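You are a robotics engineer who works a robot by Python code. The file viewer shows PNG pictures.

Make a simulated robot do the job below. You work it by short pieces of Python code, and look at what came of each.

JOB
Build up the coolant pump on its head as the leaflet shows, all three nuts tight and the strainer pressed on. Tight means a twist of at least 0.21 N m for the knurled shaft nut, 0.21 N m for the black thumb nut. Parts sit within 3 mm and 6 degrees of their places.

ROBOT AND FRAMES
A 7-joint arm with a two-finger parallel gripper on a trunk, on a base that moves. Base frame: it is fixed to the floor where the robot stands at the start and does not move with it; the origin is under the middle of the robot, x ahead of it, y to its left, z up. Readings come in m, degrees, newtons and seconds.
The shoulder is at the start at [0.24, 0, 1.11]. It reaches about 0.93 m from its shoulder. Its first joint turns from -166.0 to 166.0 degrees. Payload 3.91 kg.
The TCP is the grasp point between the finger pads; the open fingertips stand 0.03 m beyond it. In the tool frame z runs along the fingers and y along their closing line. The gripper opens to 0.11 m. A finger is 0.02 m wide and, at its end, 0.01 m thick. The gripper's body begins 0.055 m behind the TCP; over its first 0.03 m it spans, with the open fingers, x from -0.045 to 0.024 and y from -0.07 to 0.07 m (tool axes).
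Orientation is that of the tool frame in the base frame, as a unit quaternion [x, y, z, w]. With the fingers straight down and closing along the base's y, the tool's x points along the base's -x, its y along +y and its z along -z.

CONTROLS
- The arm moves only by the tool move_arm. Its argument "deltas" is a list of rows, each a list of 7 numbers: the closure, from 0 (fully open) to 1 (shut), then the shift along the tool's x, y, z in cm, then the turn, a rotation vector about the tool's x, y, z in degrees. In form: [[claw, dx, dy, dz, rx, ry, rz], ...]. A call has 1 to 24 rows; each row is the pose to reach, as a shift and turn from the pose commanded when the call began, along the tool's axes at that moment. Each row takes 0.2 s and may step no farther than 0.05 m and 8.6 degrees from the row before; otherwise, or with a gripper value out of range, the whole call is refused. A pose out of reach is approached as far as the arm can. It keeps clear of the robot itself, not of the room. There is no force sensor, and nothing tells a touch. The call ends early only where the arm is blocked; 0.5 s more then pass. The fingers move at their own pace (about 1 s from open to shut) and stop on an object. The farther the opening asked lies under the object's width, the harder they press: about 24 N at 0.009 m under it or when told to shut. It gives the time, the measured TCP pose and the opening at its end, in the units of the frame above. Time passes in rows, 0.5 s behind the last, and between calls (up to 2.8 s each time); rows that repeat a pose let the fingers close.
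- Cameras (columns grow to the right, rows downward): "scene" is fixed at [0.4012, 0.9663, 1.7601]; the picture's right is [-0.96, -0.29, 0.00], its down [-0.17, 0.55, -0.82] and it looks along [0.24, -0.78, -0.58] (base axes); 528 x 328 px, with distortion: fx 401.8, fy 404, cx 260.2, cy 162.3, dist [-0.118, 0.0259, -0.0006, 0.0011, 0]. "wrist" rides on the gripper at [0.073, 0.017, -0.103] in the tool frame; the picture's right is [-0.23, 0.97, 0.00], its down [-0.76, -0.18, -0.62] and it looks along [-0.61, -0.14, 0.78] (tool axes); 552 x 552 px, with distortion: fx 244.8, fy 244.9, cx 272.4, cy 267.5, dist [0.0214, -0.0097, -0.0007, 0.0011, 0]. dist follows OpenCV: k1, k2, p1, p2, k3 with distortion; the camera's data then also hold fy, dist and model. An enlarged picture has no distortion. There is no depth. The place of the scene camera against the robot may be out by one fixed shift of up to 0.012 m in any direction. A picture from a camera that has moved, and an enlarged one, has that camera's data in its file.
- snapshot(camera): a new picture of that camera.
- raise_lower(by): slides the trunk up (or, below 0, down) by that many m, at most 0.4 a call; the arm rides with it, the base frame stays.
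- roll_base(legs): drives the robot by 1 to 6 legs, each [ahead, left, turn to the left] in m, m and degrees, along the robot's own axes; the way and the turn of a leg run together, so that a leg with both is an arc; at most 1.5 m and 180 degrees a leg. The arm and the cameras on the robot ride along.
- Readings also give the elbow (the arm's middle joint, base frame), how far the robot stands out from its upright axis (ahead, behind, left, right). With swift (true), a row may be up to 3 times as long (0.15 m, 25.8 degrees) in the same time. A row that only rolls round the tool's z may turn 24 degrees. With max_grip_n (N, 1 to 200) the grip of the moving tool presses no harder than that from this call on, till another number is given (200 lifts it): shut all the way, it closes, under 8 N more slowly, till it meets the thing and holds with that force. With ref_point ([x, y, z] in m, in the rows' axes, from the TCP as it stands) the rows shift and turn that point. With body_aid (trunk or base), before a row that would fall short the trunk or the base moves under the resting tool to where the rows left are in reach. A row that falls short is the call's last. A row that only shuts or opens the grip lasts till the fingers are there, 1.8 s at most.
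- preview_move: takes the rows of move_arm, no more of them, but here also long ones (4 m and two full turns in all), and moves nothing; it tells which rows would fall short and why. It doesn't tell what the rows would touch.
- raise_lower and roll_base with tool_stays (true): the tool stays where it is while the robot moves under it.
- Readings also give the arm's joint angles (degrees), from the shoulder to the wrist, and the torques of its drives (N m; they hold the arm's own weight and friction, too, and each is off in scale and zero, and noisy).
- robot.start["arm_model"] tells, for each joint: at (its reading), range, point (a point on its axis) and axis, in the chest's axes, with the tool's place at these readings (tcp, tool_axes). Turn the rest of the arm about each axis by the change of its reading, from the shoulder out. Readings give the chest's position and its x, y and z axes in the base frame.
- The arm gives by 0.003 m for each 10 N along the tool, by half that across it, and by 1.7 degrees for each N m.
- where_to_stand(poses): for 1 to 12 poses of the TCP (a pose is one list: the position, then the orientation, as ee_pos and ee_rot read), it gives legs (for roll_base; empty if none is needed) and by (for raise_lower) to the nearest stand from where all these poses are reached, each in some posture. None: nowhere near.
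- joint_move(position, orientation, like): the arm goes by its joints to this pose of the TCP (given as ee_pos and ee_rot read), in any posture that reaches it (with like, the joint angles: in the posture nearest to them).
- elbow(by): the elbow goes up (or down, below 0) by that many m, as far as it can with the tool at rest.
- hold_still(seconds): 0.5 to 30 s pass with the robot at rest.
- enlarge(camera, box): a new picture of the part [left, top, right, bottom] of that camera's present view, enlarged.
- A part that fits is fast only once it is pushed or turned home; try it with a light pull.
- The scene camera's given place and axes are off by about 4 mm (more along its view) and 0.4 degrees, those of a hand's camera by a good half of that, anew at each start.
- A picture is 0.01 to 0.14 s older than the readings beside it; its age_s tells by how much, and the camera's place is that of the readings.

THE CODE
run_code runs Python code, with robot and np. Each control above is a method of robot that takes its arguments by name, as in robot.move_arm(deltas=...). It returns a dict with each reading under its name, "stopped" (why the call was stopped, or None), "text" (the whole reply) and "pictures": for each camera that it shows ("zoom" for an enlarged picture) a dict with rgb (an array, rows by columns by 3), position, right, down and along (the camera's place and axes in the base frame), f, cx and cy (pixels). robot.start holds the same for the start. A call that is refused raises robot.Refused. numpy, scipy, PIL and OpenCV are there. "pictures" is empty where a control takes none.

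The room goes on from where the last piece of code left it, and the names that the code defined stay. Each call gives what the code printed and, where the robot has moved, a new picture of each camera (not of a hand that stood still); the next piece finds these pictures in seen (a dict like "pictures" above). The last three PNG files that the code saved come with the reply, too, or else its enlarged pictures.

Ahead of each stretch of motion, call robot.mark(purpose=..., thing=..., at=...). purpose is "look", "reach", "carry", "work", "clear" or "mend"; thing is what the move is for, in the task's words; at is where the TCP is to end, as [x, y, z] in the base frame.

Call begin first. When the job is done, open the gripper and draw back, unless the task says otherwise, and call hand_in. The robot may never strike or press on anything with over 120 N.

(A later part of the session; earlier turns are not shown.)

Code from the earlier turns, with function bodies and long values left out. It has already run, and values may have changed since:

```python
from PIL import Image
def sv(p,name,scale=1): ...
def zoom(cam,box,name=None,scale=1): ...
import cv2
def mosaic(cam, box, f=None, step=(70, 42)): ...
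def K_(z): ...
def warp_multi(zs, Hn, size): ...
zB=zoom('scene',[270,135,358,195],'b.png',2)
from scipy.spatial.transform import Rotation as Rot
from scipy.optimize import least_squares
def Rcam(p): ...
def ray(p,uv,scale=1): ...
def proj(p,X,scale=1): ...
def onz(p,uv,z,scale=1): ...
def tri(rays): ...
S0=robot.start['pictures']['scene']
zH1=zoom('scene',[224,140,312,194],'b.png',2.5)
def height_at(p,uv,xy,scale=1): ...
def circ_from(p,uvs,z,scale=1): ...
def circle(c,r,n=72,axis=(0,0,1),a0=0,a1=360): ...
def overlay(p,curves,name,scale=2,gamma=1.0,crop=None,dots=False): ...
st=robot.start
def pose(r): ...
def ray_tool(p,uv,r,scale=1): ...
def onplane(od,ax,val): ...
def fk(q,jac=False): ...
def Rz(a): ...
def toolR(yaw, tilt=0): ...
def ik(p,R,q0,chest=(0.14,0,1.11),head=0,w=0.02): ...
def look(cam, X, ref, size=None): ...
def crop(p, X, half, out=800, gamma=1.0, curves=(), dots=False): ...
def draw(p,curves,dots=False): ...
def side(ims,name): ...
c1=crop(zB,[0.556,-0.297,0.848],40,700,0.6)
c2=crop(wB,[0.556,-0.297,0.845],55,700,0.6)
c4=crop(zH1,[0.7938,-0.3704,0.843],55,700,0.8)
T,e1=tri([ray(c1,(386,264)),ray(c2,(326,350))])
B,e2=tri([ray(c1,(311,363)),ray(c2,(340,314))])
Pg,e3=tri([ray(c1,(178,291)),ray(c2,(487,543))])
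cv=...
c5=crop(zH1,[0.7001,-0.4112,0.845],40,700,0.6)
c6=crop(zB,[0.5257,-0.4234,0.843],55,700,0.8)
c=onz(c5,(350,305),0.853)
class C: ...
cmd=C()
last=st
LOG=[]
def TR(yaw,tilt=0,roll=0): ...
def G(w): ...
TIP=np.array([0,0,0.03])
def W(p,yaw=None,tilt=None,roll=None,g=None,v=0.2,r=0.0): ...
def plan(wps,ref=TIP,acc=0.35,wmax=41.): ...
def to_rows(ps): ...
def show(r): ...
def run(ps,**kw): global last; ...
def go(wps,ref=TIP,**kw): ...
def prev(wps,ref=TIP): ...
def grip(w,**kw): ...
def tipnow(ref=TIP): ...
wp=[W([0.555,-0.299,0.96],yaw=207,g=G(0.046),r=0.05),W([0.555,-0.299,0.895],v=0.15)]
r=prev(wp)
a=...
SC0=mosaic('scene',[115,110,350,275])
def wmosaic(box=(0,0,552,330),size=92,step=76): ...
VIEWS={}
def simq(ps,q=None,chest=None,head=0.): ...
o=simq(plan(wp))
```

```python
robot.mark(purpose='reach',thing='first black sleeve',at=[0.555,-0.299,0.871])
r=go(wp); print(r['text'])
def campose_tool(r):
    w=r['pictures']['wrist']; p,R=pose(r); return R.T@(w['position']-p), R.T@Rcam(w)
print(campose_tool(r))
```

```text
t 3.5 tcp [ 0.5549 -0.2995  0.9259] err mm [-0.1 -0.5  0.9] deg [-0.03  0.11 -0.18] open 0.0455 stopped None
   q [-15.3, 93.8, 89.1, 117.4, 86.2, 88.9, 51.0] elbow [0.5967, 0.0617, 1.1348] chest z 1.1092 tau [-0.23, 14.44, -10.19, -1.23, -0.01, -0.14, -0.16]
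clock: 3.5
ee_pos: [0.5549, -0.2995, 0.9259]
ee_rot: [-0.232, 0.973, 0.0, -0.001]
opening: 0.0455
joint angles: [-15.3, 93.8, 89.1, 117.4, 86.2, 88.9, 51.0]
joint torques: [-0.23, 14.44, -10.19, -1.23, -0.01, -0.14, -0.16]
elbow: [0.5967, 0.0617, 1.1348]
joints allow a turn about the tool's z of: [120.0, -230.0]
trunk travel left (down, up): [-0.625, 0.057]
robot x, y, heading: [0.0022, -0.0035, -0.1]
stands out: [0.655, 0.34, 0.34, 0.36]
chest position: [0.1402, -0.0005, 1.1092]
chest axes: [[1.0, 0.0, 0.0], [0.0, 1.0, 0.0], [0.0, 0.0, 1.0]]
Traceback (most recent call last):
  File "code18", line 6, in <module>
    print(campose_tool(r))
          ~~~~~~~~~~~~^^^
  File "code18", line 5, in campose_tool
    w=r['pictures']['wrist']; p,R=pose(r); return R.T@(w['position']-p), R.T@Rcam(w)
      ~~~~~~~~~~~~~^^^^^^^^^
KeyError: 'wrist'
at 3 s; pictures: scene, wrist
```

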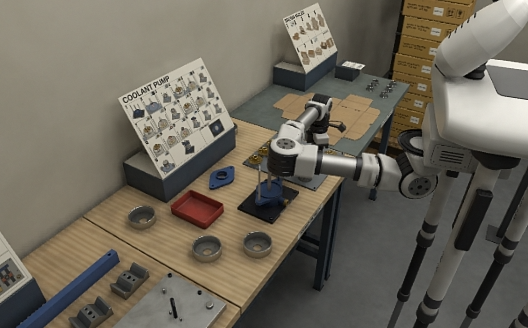

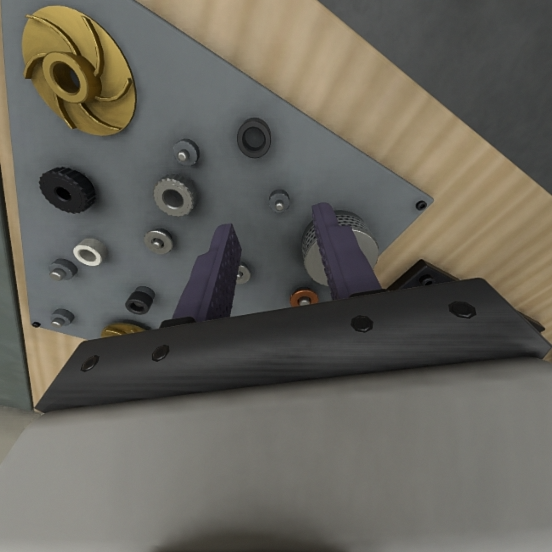

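```python
def snap(cam='wrist'):
    r=robot.snapshot(camera=cam); return r['pictures'][cam]
def view(name,box=(0,0,552,350)):
    raw=snap(); VIEWS[name]=dict(r={k:v for k,v in last.items() if k!='pictures'},raw=raw,zs=wmosaic(box) if box else [],cmd=(cmd.p.copy(),cmd.R.copy())); return VIEWS[name]
v=view('s1')
p,R=pose(last); w=v['raw']; print(R.T@(w['position']-p),'\n',R.T@Rcam(w)); print(cmd.R.T@(w['position']-cmd.p),'\n',cmd.R.T@Rcam(w))
sv(zoom('wrist',[200,95,330,225]),'a.png',2)
sv(zoom('wrist',[0,130,260,390]),'b.png',2)
sv(zoom('scene',[280,85,390,175]),'c.png',2.5)
```

```text
[ 0.073   0.0177 -0.1025] 
 [[-0.2268 -0.7615 -0.6071]
 [ 0.9739 -0.1762 -0.1427]
 [ 0.0017 -0.6237  0.7817]]
[ 0.073   0.0175 -0.1035] 
 [[-0.2298 -0.7622 -0.6052]
 [ 0.9732 -0.1789 -0.1443]
 [ 0.0017 -0.6221  0.7829]]
at 3 s; pictures: a.png, b.png, c.png
```

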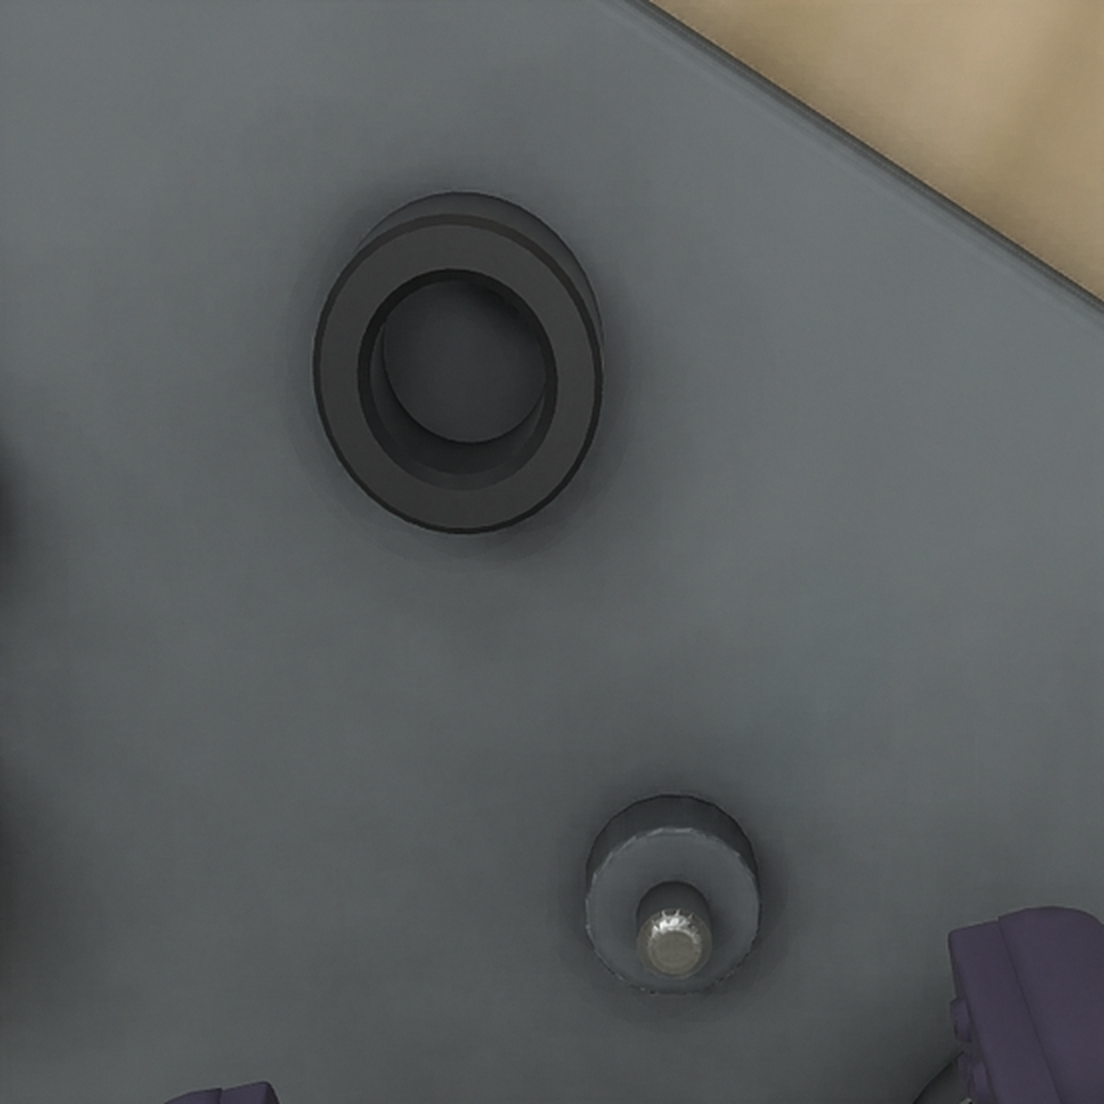

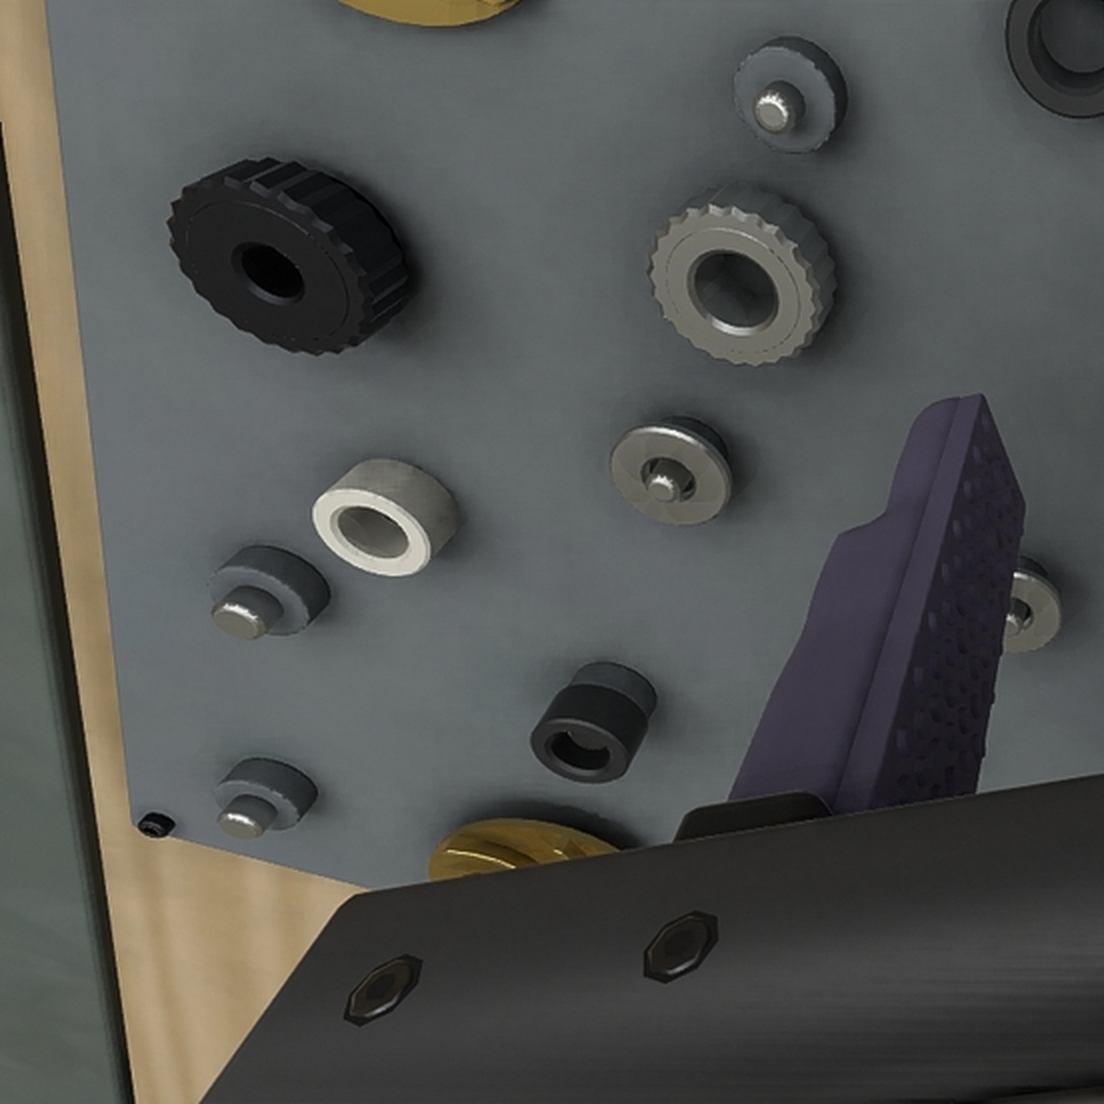

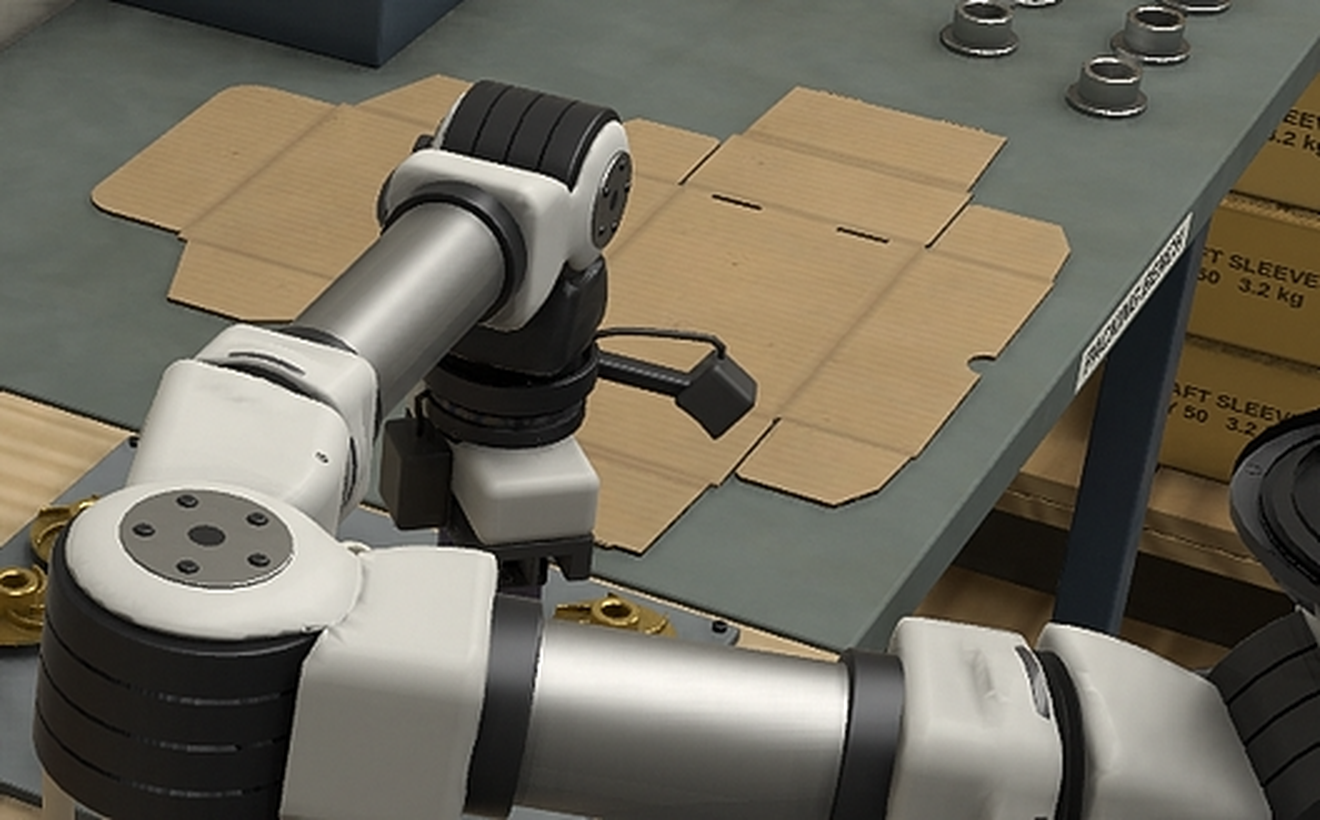

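```python
from scipy.ndimage import map_coordinates,gaussian_filter1d
CAL={'wrist':np.zeros(6),'scene':np.zeros(6)}   # shift (m) and turn (rad) in the camera's own axes
def camof(p): return 'scene' if p['rgb'].shape[0]!=p['rgb'].shape[1] else 'wrist'
def corr(p,cam=None,d=None):
    d=CAL[cam or camof(p)] if d is None else d
    R=Rcam(p); q=dict(p); q['position']=np.array(p['position'])+R@d[:3]
    R2=R@Rot.from_rotvec(d[3:]).as_matrix(); q['right'],q['down'],q['along']=R2.T; return q
def ortho(zs,c,half,n=300,B=None):
    # picture of the plane through c (axes B: columns e1,e2), e1 to the right, e2 up
    if isinstance(zs,dict): zs=[zs]
    B=np.eye(3) if B is None else B
    s=2*half/n; A=np.c_[B[:,0]*s,-B[:,1]*s,np.array(c)-B[:,0]*s*(n-1)/2+B[:,1]*s*(n-1)/2]
    q=corr(zs[0]); A=A.copy(); A[:,2]-=q['position']; Hn=Rcam(q).T@A
    keep=[]
    for z in zs:
        uv=(K_(z)@Hn@np.array([[0,0,1],[n,0,1],[0,n,1],[n,n,1]]).T); uv=uv[:2]/uv[2]; h,w=z['rgb'].shape[:2]
        if uv[0].max()>0 and uv[0].min()<w and uv[1].max()>0 and uv[1].min()<h: keep.append(z)
    return warp_multi(keep,Hn,(n,n))
def fitc(im,half,r,c0=(0,0),pol=0,search=0.002,band=0.0004,arcs=None,fixr=False,sig=0.00012):
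    n=im.shape[0]; s=2*half/n; g=cv2.GaussianBlur(im.astype(np.float32).mean(2) if im.ndim==3 else im.astype(np.float32),(0,0),max(sig/s,0.6))
    g=np.log(g+12); gy,gx=np.gradient(g); gy=-gy
    a=np.radians(np.arange(0,360,4.) if arcs is None else np.concatenate([np.arange(x,y,3.) for x,y in arcs])); ca,sa=np.cos(a),np.sin(a)
    def rg(x,y):
        co=[(n-1)/2-y/s,(n-1)/2+x/s]; v=map_coordinates(gx,co,order=1)*ca+map_coordinates(gy,co,order=1)*sa
        return np.abs(v) if pol==0 else v*pol
    c=np.array(c0,float)
    if search>0:
        o=np.arange(-search,search+1e-9,max(s*0.8,search/25)); X,Y=np.meshgrid(o+c[0],o+c[1])
        v=rg(X[...,None]+r*ca,Y[...,None]+r*sa); sc=(np.sign(v)*np.sqrt(np.abs(v))).mean(-1); i=np.unravel_index(sc.argmax(),sc.shape); c=np.array([X[i],Y[i]])
    for it in range(3):
        t=np.linspace(-band,band,33)[:,None]+r
        v=rg(c[0]+t*ca,c[1]+t*sa); j=v.argmax(0); ok=(j>0)&(j<32)&(v.max(0)>0.15*np.median(v.max(0)))
        P=np.c_[c[0]+t[j,0]*ca,c[1]+t[j,0]*sa][ok]
        sol=least_squares(lambda x:(np.linalg.norm(P-x[:2],axis=1)-(r if fixr else x[2]))/0.00006,[*c,r],loss='cauchy',x_scale=1e-3)
        c=sol.x[:2]; r=r if fixr else sol.x[2]
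    res=np.abs(sol.fun)*0.00006
    return c,r,float((res<0.00012).sum()/len(a)),P
def vis(im,half,circs=(),P=None,gamma=0.7,txt=None):
    n=im.shape[0]; s=2*half/n; o=np.ascontiguousarray((255*(im/255.)**gamma).astype(np.uint8))
    f=lambda x:(int(round(((n-1)/2+x[0]/s)*16)),int(round(((n-1)/2-x[1]/s)*16)))
    for c,r in circs:
        for a in np.radians(np.arange(0,360,10)): cv2.circle(o,f(np.array(c)+r*np.array([np.cos(a),np.sin(a)])),14,(255,0,0),-1,cv2.LINE_AA,4)
        cv2.circle(o,f(c),20,(0,255,0),-1,cv2.LINE_AA,4)
    if txt: cv2.putText(o,txt,(3,14),0,0.45,(255,255,0),1,cv2.LINE_AA)
    return o
def sheet(ims,name,cols=5):
    while len(ims)%cols: ims=ims+[np.zeros_like(ims[0])]
    Image.fromarray(np.vstack([np.hstack(ims[i:i+cols]) for i in range(0,len(ims),cols)])).save(name)
F0={'pegA':[0.568,-0.292,0.852],'pegB':[0.5504,-0.3618,0.852],'pegC':[0.68,-0.4704,0.852],'w1':[0.624,-0.3809,0.852],'w2':[0.6416,-0.3114,0.852],'cu':[0.6592,-0.2423,0.852],'scr1':[0.4795,-0.447,0.837],'scr2':[0.547,-0.185,0.837]}
ims=[]
for zs in (VIEWS['start']['zs'],VIEWS['s1']['zs'],SC0):
    for k,c in F0.items():
        try: ims.append(vis(ortho(zs,c,0.012,200),0.012,txt=k))
        except Exception as e: ims.append(np.zeros((200,200,3),np.uint8))
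sheet(ims,'a.png',8)
```

```text
at 3 s; pictures: a.png
```

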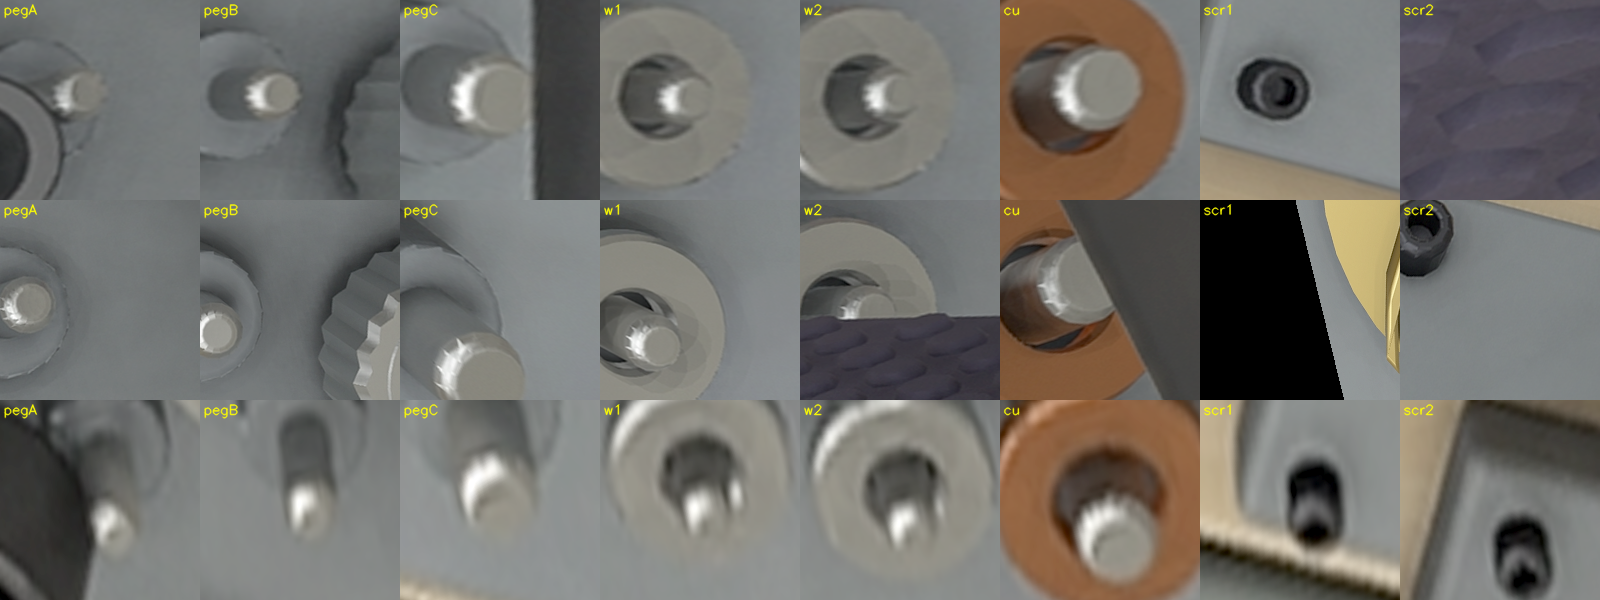

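```python
OBS=[]  # (feature, view key, cam, meta, unit ray in camera axes, sigma rad)
META={'start':VIEWS['start']['raw'],'s1':VIEWS['s1']['raw'],'scene':S0}
def addobs(k,vk,X,sig=None):
    q=corr(META[vk]); d=Rcam(q).T@(np.array(X)-q['position']); L=np.linalg.norm(d)
    OBS[:]=[o for o in OBS if not(o[0]==k and o[1]==vk)]
    OBS.append((k,vk,d/L,(sig or (0.0004 if vk=='scene' else 0.00012+0.0003*L))/L))
def opx(c,half,n,px): s=2*half/n; return np.array(c)+[(px[0]-(n-1)/2)*s,-(px[1]-(n-1)/2)*s,0]
pk={'start':{'pegA':(85,91),'pegB':(80,95),'pegC':(101,99),'w1':(92,97),'w2':(94,92),'cu':(111,85),'scr1':(77,89)},
    's1':{'pegA':(32,104),'pegB':(18,132),'pegC':(83,176),'w1':(55,144),'cu':(88,76),'scr2':(24,28)},
    'scene':{'pegA':(115,133),'pegB':(112,116),'pegC':(101,106),'w1':(108,126),'w2':(109,131),'cu':(118,148),'scr1':(114,122),'scr2':(125,172)}}
for vk,d in pk.items():
    for k,px in d.items(): addobs(k,vk,opx(F0[k],0.012,200,px))
FE={k:np.array(v,float) for k,v in F0.items()}
def ba(verbose=True,extra=None,ps=0.0003,rs=np.radians(0.06)):
    fs=sorted({o[0] for o in OBS}); vs=sorted({o[1] for o in OBS if o[1]!='scene'})
    x0=np.r_[CAL['wrist'],CAL['scene'],np.concatenate([FE[k] for k in fs]),np.zeros(6*len(vs))]
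    Rm={k:Rcam(META[k]) for k in vs+['scene']}
    def f(x):
        P=dict(zip(fs,x[12:12+3*len(fs)].reshape(-1,3))); D=dict(zip(vs,x[12+3*len(fs):].reshape(-1,6))); cams={}
        for vk in Rm:
            d=x[6:12] if vk=='scene' else x[:6]; R=Rm[vk]; o=np.array(META[vk]['position'])+R@d[:3]; R=R@Rot.from_rotvec(d[3:]).as_matrix()
            if vk!='scene': o=o+D[vk][:3]; R=Rot.from_rotvec(D[vk][3:]).as_matrix()@R
            cams[vk]=(o,R)
        out=[]
        for k,vk,d,s in OBS:
            o,R=cams[vk]; e=R.T@(P[k]-o); out.append((e/np.linalg.norm(e)-d)/s)
        out=[np.concatenate(out),x[:3]/0.003,x[3:6]/np.radians(0.3),x[6:9]/0.008,x[9:12]/np.radians(0.4)]
        for vk in vs: out+= [D[vk][:3]/ps,D[vk][3:]/rs]
        for k in fs: out.append((P[k]-FE[k])/0.05)
        if extra: out.append(extra(x,P))
        return np.concatenate(out)
    s=least_squares(f,x0,x_scale=1e-3,loss='soft_l1',f_scale=2); x=s.x
    CAL['wrist']=x[:6];CAL['scene']=x[6:12]
    cov=np.linalg.inv(s.jac.T@s.jac); sd=np.sqrt(np.diag(cov))
    for i,k in enumerate(fs): FE[k]=x[12+3*i:15+3*i]
    global DV; DV=dict(zip(vs,x[12+3*len(fs):].reshape(-1,6)))
    if verbose:
        print('wrist',x[:3]*1e3,np.degrees(x[3:6]),'sd',sd[:3]*1e3,np.degrees(sd[3:6])); print('scene',x[6:9]*1e3,np.degrees(x[9:12]),'cost',s.cost)
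        for i,k in enumerate(fs): print(k,FE[k],np.round(sd[12+3*i:15+3*i]*1e3,1),[(o[1],round(float(np.linalg.norm(s.fun[3*j:3*j+3])),1)) for j,o in enumerate(OBS) if o[0]==k])
        for vk in vs: print(vk,np.round(DV[vk][:3]*1e3,2),np.round(np.degrees(DV[vk][3:]),2))
ba()
```

```text
wrist [-0.7489  0.237   1.038 ] [ 0.1427 -0.1172  0.0543] sd [2.5799 2.5814 2.7771] [0.1628 0.1623 0.2148]
scene [ 8.7368 -2.2469 -0.4371] [ 0.1215  0.2493 -0.2622] cost 3.414591274302931
cu [ 0.6456 -0.2465  0.8641] [2.7 2.5 3.1] [('start', 0.7), ('s1', 0.3), ('scene', 0.2)]
pegA [ 0.555  -0.2952  0.8638] [2.6 2.5 3.1] [('start', 0.6), ('s1', 0.5), ('scene', 0.6)]
pegB [ 0.5371 -0.3632  0.8637] [2.6 2.7 3.1] [('start', 0.2), ('s1', 0.1), ('scene', 0.4)]
pegC [ 0.6642 -0.469   0.8641] [3.  3.  3.2] [('start', 0.2), ('s1', 0.1), ('scene', 0.1)]
scr1 [ 0.4663 -0.4445  0.8521] [2.7 2.8 3.3] [('start', 0.0), ('scene', 0.0)]
scr2 [ 0.5343 -0.1891  0.852 ] [2.4 2.4 3. ] [('s1', 0.3), ('scene', 0.7)]
w1 [ 0.6092 -0.3822  0.8641] [2.8 2.8 3.1] [('start', 0.4), ('s1', 0.3), ('scene', 0.4)]
w2 [ 0.6271 -0.3142  0.8635] [2.7 2.7 3.1] [('start', 0.0), ('scene', 0.0)]
s1 [ 0.03 -0.01 -0.  ] [-0.01 -0.01 -0.01]
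start [-0.02  0.01 -0.  ] [0.01 0.01 0.01]
at 3 s; pictures: none, as the robot has not moved
```

```python
def persp(zs,X,halfang,out=500,gamma=0.5):
    # undistorted pinhole crop (camera axes kept) round the world point X, from a mosaic; nominal camera data
    z=zs[0]; c=(np.array(X)-z['position'])@Rcam(z); n=c[:2]/c[2]; f=out/2/halfang
    q={k:z[k] for k in('position','right','down','along')}; q.update(f=f,cx=(out-1)/2-f*n[0],cy=(out-1)/2-f*n[1])
    im=warp_multi(zs,np.linalg.inv(K_(q)),(out,out)); q['rgb']=(255*(im/255.)**gamma).astype(np.uint8); return q
FP={}
for vk,w in(('start',0.055),('s1',0.023)):
    p,R=pose(VIEWS[vk]['r'])
    for s in(-1,1): FP[vk,s]=persp(VIEWS[vk]['zs'],p+R@[0,s*(w+0.004),0.026],0.12,600)
sheet([q['rgb'] for q in FP.values()],'a.png',2)
```

```text
at 3 s; pictures: a.png
```

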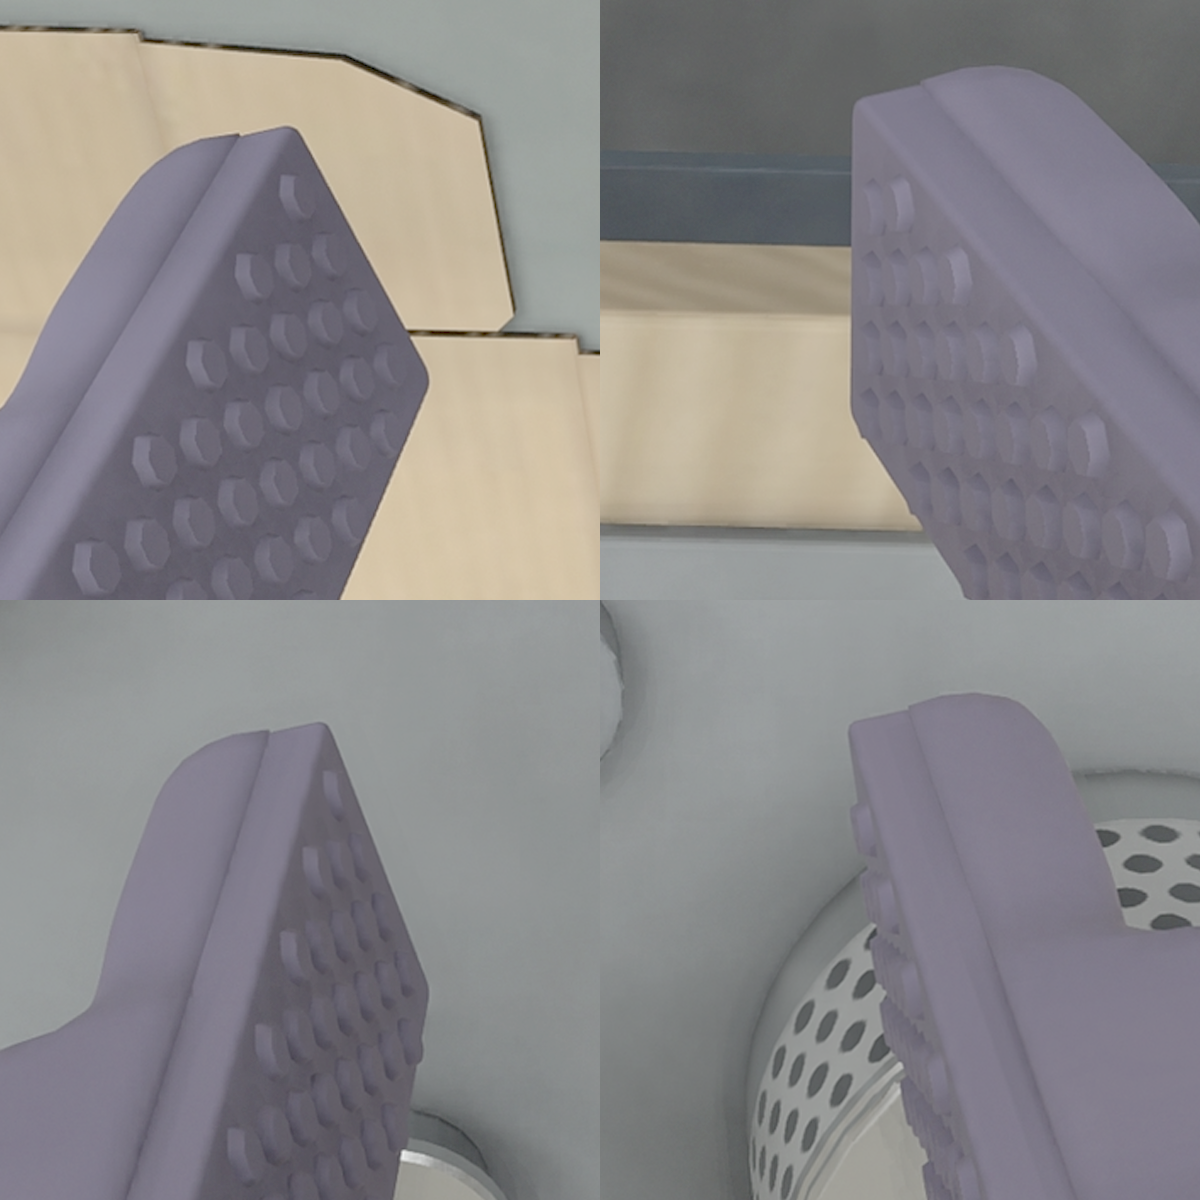

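```python
NP=np.array([0.0731,0.0174,-0.1027]); NR=np.array([[-0.2272,-0.7616,-0.6068],[0.9738,-0.1764,-0.1431],[0.002,-0.6235,0.7818]]); u_,s_,vt_=np.linalg.svd(NR); NR=u_@vt_
fobs=[]
def camray(q,uv): n=(np.array(uv,float)-[q['cx'],q['cy']])/q['f']; d=np.r_[n,1]; return d/np.linalg.norm(d)
for (vk,s),pts in {('start',-1):[(239,134),(294,125),(432,381)],('start',1):[(322,82),(253,101),(250,413)],('s1',-1):[(270,131),(327,122),(431,391)],('s1',1):[(309,107),(247,122)]}.items():
    for i,uv in enumerate(pts): fobs.append((i,s,{'start':0.055,'s1':0.0229}[vk],camray(FP[vk,s],uv)))
def fres(d,m):
    o=NP+NR@d[:3]; R=NR@Rot.from_rotvec(d[3:]).as_matrix(); out=[]
    for i,s,w,dd in fobs:
        X=[np.array([m[0]+m[4],s*(w+m[2]),m[3]]),np.array([m[0],s*(w+m[1]),m[3]]),np.array([-m[0],s*(w+m[1]),m[3]])][i]
        e=R.T@(X-o); out.append((e/np.linalg.norm(e)-dd)/0.001)
    return np.concatenate(out)
def ff(x): return np.r_[fres(x[:6],x[6:]),x[:3]/0.003,(x[3:6]-CAL['wrist'][3:])/np.radians(0.2),(x[6:]-[0.010,0.0006,0.0036,0.030,0])/[0.0007,0.0005,0.002,0.0004,0.0003]]
s=least_squares(ff,np.r_[np.zeros(6),0.010,0.0006,0.0036,0.03,0],x_scale=1e-3); FM=s.x[6:]
print(s.x[:3]*1e3,np.degrees(s.x[3:6]),FM,s.cost,np.sqrt(np.diag(np.linalg.inv(s.jac.T@s.jac)))*1e3); print('cam in tool',NP+NR@s.x[:3])
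FD=s.x[:6]; FJ=s.jac; Ci=np.linalg.inv(FJ.T@FJ)[:6,:6]; FL=np.linalg.cholesky(np.linalg.inv(Ci+np.diag([0.0004**2]*3+[np.radians(0.1)**2]*3))).T
fextra=lambda x,P: FL@(x[:6]-FD)
ba(extra=fextra)
```

```text
[-1.1299 -0.3124  3.4635] [ 0.1677 -0.112   0.3185] [0.0097 0.0007 0.0042 0.0299 0.0001] 3.2858641159760813 [0.45   0.5539 0.5348 3.3289 2.7507 1.2044 0.0741 0.1319 0.1446 0.3966 0.1094]
cam in tool [ 0.0715  0.0159 -0.0998]
wrist [-1.1754 -0.2098  3.3142] [ 0.2125 -0.078   0.2541] sd [0.497  0.5605 0.6555] [0.1024 0.0915 0.105 ]
scene [ 6.5568 -3.604   1.4874] [ 0.0211  0.2975 -0.1441] cost 3.9866262264465764
cu [ 0.6466 -0.2467  0.8619] [0.9 0.7 1. ] [('start', 0.7), ('s1', 0.4), ('scene', 0.2)]
pegA [ 0.556  -0.2952  0.8614] [0.7 0.6 1.1] [('start', 0.5), ('s1', 0.5), ('scene', 0.7)]
pegB [ 0.5379 -0.3632  0.8612] [0.7 0.6 1.1] [('start', 0.2), ('s1', 0.1), ('scene', 0.4)]
pegC [ 0.6648 -0.4693  0.8612] [1.  0.8 1.1] [('start', 0.1), ('s1', 0.2), ('scene', 0.2)]
scr1 [ 0.467  -0.4444  0.8493] [0.9 0.7 1.4] [('start', 0.1), ('scene', 0.1)]
scr2 [ 0.5355 -0.1889  0.85  ] [0.7 0.8 1.1] [('s1', 0.3), ('scene', 0.6)]
w1 [ 0.61   -0.3824  0.8616] [0.9 0.7 1.1] [('start', 0.4), ('s1', 0.3), ('scene', 0.4)]
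w2 [ 0.6281 -0.3144  0.8611] [0.9 0.7 1.1] [('start', 0.0), ('scene', 0.1)]
s1 [ 0.05 -0.04  0.01] [-0.01 -0.01 -0.01]
start [-0.04  0.05 -0.01] [0.01 0.02 0.02]
at 3 s; pictures: none, as the robot has not moved
```

```python
zs=VIEWS['s1']['zs']; pA=FE['pegA']
def cpersp(zs,X,half,out=600,gamma=0.6):
    # corrected-camera crop of about +-half metres round X
    q0=corr(zs[0]); c=(np.array(X)-q0['position'])@Rcam(q0); n=c[:2]/c[2]; f=out/2/(half/c[2]*np.sqrt(1+n@n))
    q={k:q0[k] for k in('position','right','down','along')}; q.update(f=f,cx=(out-1)/2-f*n[0],cy=(out-1)/2-f*n[1])
    Ki=np.linalg.inv(K_(q)); keep=[]
    for z in zs:
        uv=(K_(z)@Ki@np.array([[0,0,1],[out,0,1],[0,out,1],[out,out,1]]).T); uv=uv[:2]/uv[2]; h,w=z['rgb'].shape[:2]
        if uv[0].max()>0 and uv[0].min()<w and uv[1].max()>0 and uv[1].min()<h: keep.append(z)
    im=warp_multi(keep,Ki,(out,out)); q['rgb']=(255*(im/255.)**gamma).astype(np.uint8); return q
def cz(c,z,r): return circle([c[0],c[1],z],r)
q1=cpersp(zs,pA-[0,0,0.008],0.016,700); q2=cpersp(SC0,FE['pegB']-[0,0,0.008],0.016,700)
side([draw(q1,[cz(pA,pA[2],0.002),cz(pA,pA[2]-0.009,0.0075),cz(pA,pA[2]-0.017,0.0075)],True),draw(q2,[cz(FE['pegB'],pA[2],0.002),cz(FE['pegB'],pA[2]-0.009,0.0075),cz(FE['pegB'],pA[2]-0.017,0.0075)],True)],'a.png')
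c0=onz(corr(VIEWS['s1']['raw']),(254,139),0.8565); im=ortho(zs,c0,0.016,600)
co,ro,fo,_=fitc(im,0.016,0.011,pol=1); ci,ri,fi,_=fitc(im,0.016,0.0072,pol=1)
print(c0,co,ro,fo,ci,ri,fi); side([vis(im,0.016,[(co,ro),(ci,ri)],gamma=0.5)],'b.png')
```

```text
[ 0.518  -0.321   0.8565] [0.0006 0.    ] 0.010614423937915006 1.0 [ 0.0007 -0.    ] 0.0073490694713228355 1.0
at 3 s; pictures: a.png, b.png
```

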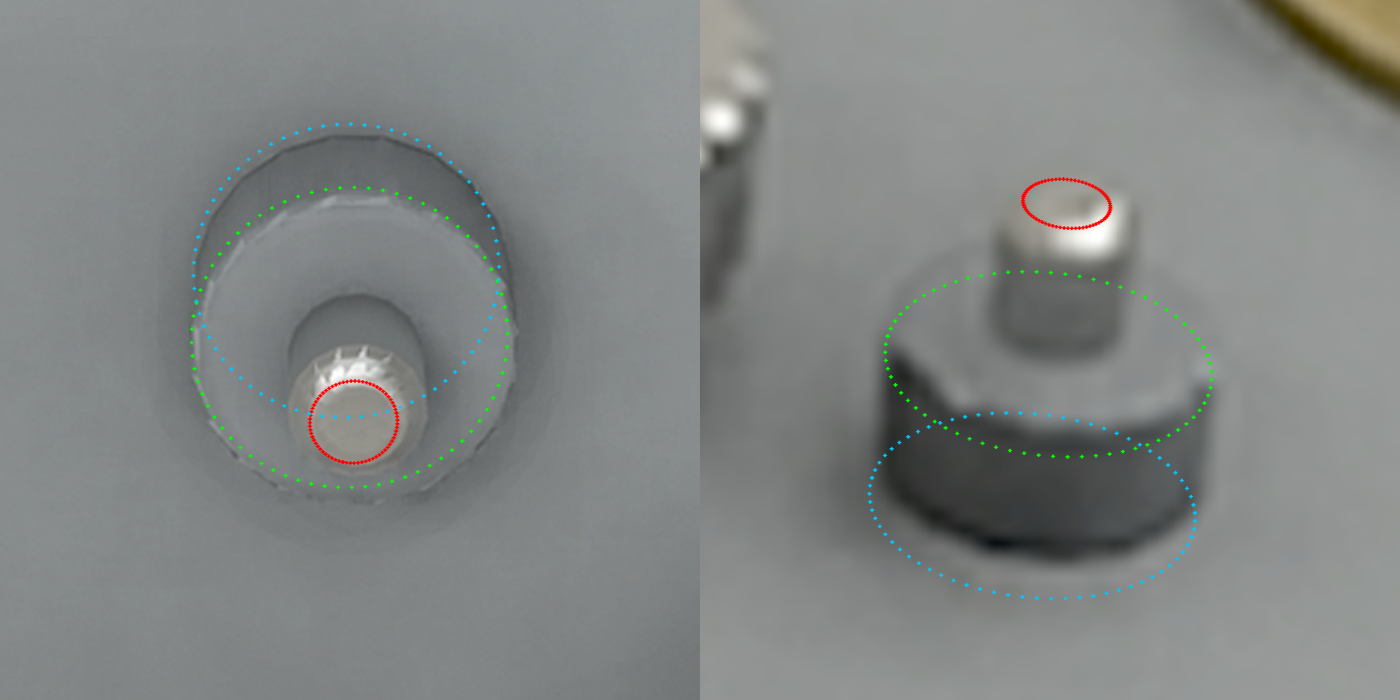

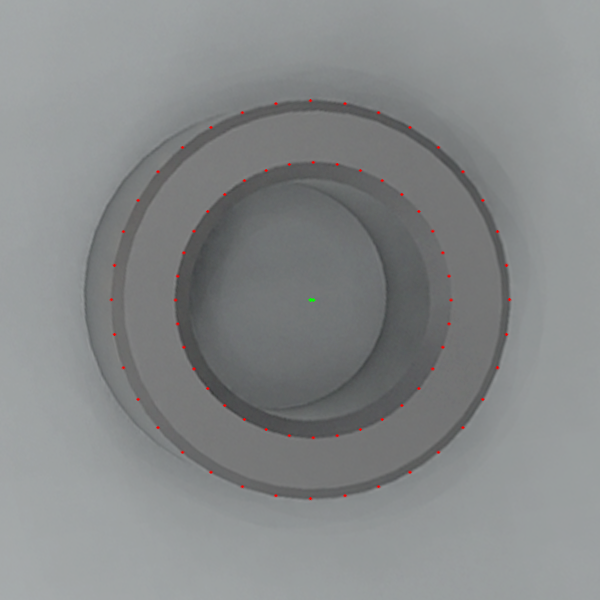

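```python
SL1=np.array([0.5186,-0.321,0.858]); ZT=0.846
robot.mark(purpose='reach',thing='first black sleeve',at=[0.531,-0.315,0.878])
r=robot.raise_lower(by=0.05,tool_stays=True); last=r; show(r)
r=robot.elbow(by=0.10); last=r; show(r); print(r['text'])
```

```text
t 4.8 tcp [ 0.5549 -0.2997  0.9263] err mm [-0.1 -0.7  1.3] deg [-0.03  0.11 -0.18] open 0.0465 stopped None
   q [-15.0, 90.5, 94.3, 117.4, 91.6, 85.8, 50.8] elbow [0.5957, 0.0598, 1.1557] chest z 1.1576 tau [-0.72, 14.7, -10.43, -0.16, -0.1, -0.08, -0.17]
t 5.8 tcp [ 0.5546 -0.2998  0.9262] err mm [-0.4 -0.8  1.2] deg [ 0.    0.   -0.18] open 0.0465 stopped None
   q [-12.5, 105.5, 104.4, 117.4, 82.3, 70.4, 51.5] elbow [0.5851, 0.038, 1.2447] chest z 1.1595 tau [-1.0, 13.92, -9.83, -1.76, -0.08, -0.18, -0.11]
clock: 5.8
ee_pos: [0.5546, -0.2998, 0.9262]
ee_rot: [-0.232, 0.973, 0.0, 0.0]
opening: 0.0465
joint angles: [-12.5, 105.5, 104.4, 117.4, 82.3, 70.4, 51.5]
joint torques: [-1.0, 13.92, -9.83, -1.76, -0.08, -0.18, -0.11]
elbow: [0.5851, 0.038, 1.2447]
trunk travel left (down, up): [-0.675, 0.007]
robot x, y, heading: [0.0022, -0.0035, -0.1]
stands out: [0.651, 0.34, 0.34, 0.36]
chest position: [0.1397, -0.0002, 1.1595]
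chest axes: [[1.0, 0.0, 0.0002], [0.0, 1.0, 0.0001], [-0.0002, -0.0001, 1.0]]
at 6 s; pictures: scene, wrist
```

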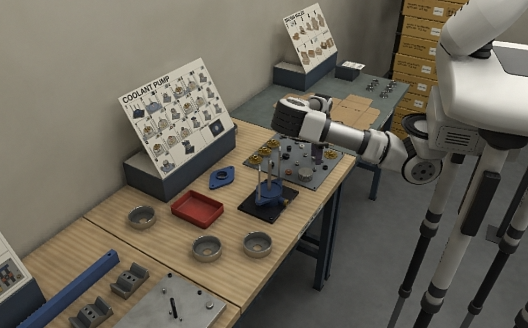

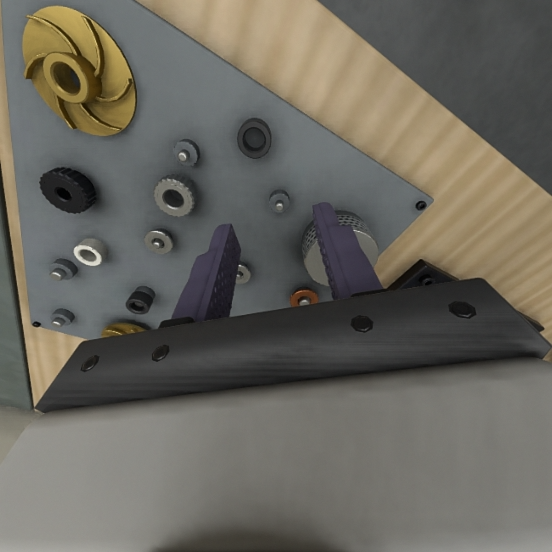

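```python
cmd.p=cmd.p+np.array([-0.0002,-0.00065,0.0011])
REF1=np.array([-0.0027,0,0.0287]); Cs=np.array([SL1[0],SL1[1],ZT+0.006])
wp=[W(Cs+[0,0,0.030],tilt=29,g=G(0.038),r=0.012),W(Cs+[0,0,0.016],v=0.08)]
prev(wp,REF1)
r=go(wp,REF1)
v=view('s2'); META['s2']=v['raw']
def camtool(vk):
    p,R=pose(VIEWS[vk]['r']); w=VIEWS[vk]['raw']; return R.T@(w['position']-p)
print(camtool('s2'))
def toolpose(raw):  # tool pose that belongs to a wrist picture
    R=Rcam(raw)@NR.T; return np.array(raw['position'])-R@NP,R
p,R=toolpose(v['raw']); print((p-cmd.p)*1e3,np.degrees(Rot.from_matrix(R@cmd.R.T).as_rotvec()))
sv(zoom('scene',[290,110,378,185]),'c.png',2.5)
ims=[]
for k in FE:
    try: ims.append(vis(ortho(v['zs'],FE[k],0.008,250),0.008,[((0,0),0.002)],txt=k))
    except Exception as e: pass
ims.append(vis(ortho(v['zs'],SL1,0.014,250),0.014,[((0,0),0.0073)],txt='sl'))
sheet(ims,'a.png',5)
```

```text
7 rows: every row is in reach
t 7.9 tcp [ 0.5288 -0.3152  0.8927] err mm [-0.1  0.6 -1.7] deg [ 0.12  0.07 -0.17] open 0.0385 stopped None
   q [-18.8, 88.6, 102.0, 109.6, 67.8, 67.2, 69.8] elbow [0.5934, 0.0836, 1.1429] chest z 1.1597 tau [-0.59, 14.25, -10.12, 0.34, -0.51, -0.35, -0.13]
[ 0.0734  0.0156 -0.1032]
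[ 0.9588 -0.746  -1.0994] [ 0.2584 -0.0394 -0.2355]
at 8 s; pictures: scene, wrist, c.png, a.png
```

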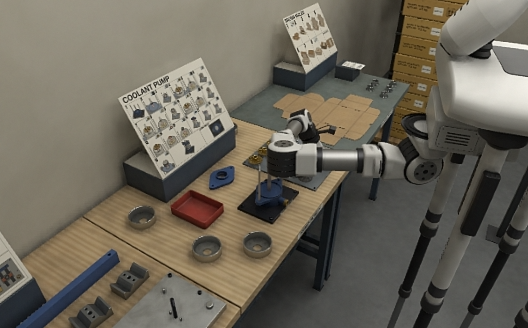

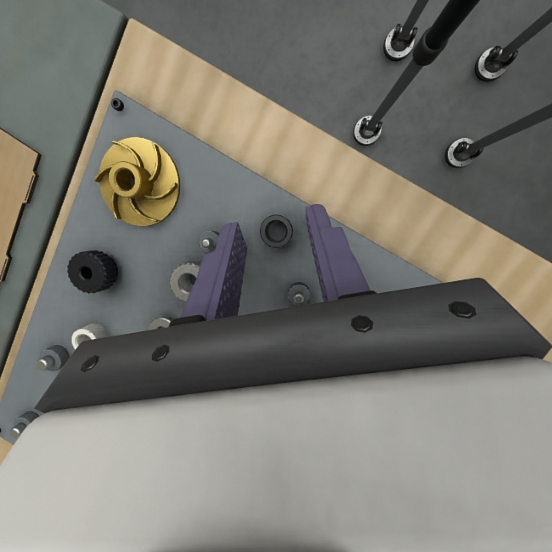

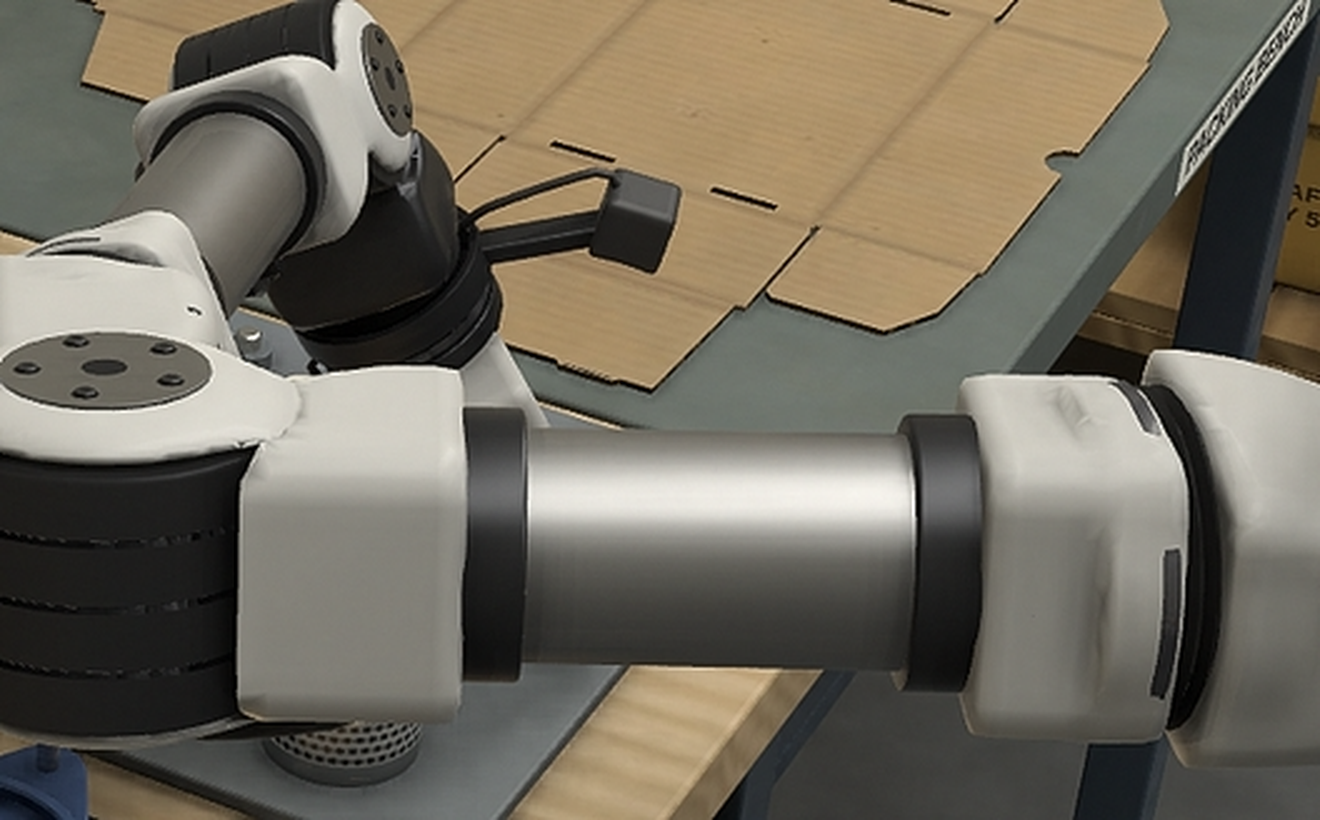

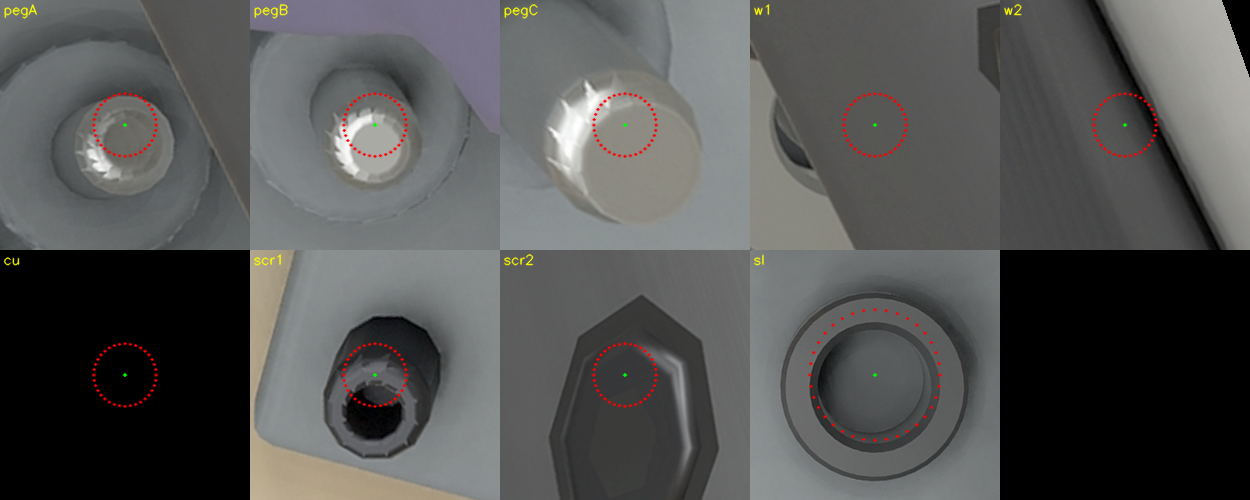

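```python
def zsof(vk): return SC0 if vk=='scene' else VIEWS[vk]['zs']
def meas(vk,k,r,pol=0,c=None,search=0.003,band=0.0004,arcs=None,half=None,add=True,n=260,zs=None,sig=None,fixr=False):
    c=np.array(FE[k] if c is None else c,float); half=half or r+search+0.002
    im=ortho(zs or zsof(vk),c,half,n); cc,rr,fr,_=fitc(im,half,r,pol=pol,search=search,band=band,arcs=arcs,fixr=fixr,sig=0.00012 if vk!='scene' else 0.0003)
    X=c+[cc[0],cc[1],0]
    if add:
        if k not in FE: FE[k]=X.copy()
        addobs(k,vk,X,sig)
    meas.last=(X,rr,fr)
    return vis(im,half,[(cc,rr)],txt='%s %s r%.2f f%.2f'%(vk,k,rr*1e3,fr))
FE['sl1']=SL1.copy(); FE['imp4']=np.array([0.511,-0.4235,0.862]); FE['tn1']=np.array([0.580,-0.4415,0.862]); FE['white']=np.array([0.636,-0.44,0.858]); FE['kn']=np.array([0.566,-0.368,0.861])
ims=[]
for vk in('s1','s2'):
    ims.append(meas(vk,'sl1',0.0073,1))
    ims.append(meas(vk,'pegA',0.0019,0)); ims.append(meas(vk,'pegB',0.0019,0)); ims.append(meas(vk,'pegC',0.0037,0,search=0.004))
    ims.append(meas(vk,'imp4',0.0073,0,add=False,search=0.004)); ims.append(meas(vk,'tn1',0.0052,0,add=False,search=0.004))
sheet(ims,'a.png',6)
o=simq([(cmd.p,(cmd.yaw,cmd.tilt,0),0)],q=[-12.5,105.5,104.4,117.4,82.3,70.4,51.5]); print(o)
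```

```text
[(array([-18.5719,  89.744 , 102.6864, 109.6631,  66.8016,  66.0032,  70.1588]), array([0.5921, 0.0819, 1.1504]))]
at 8 s; pictures: a.png
```

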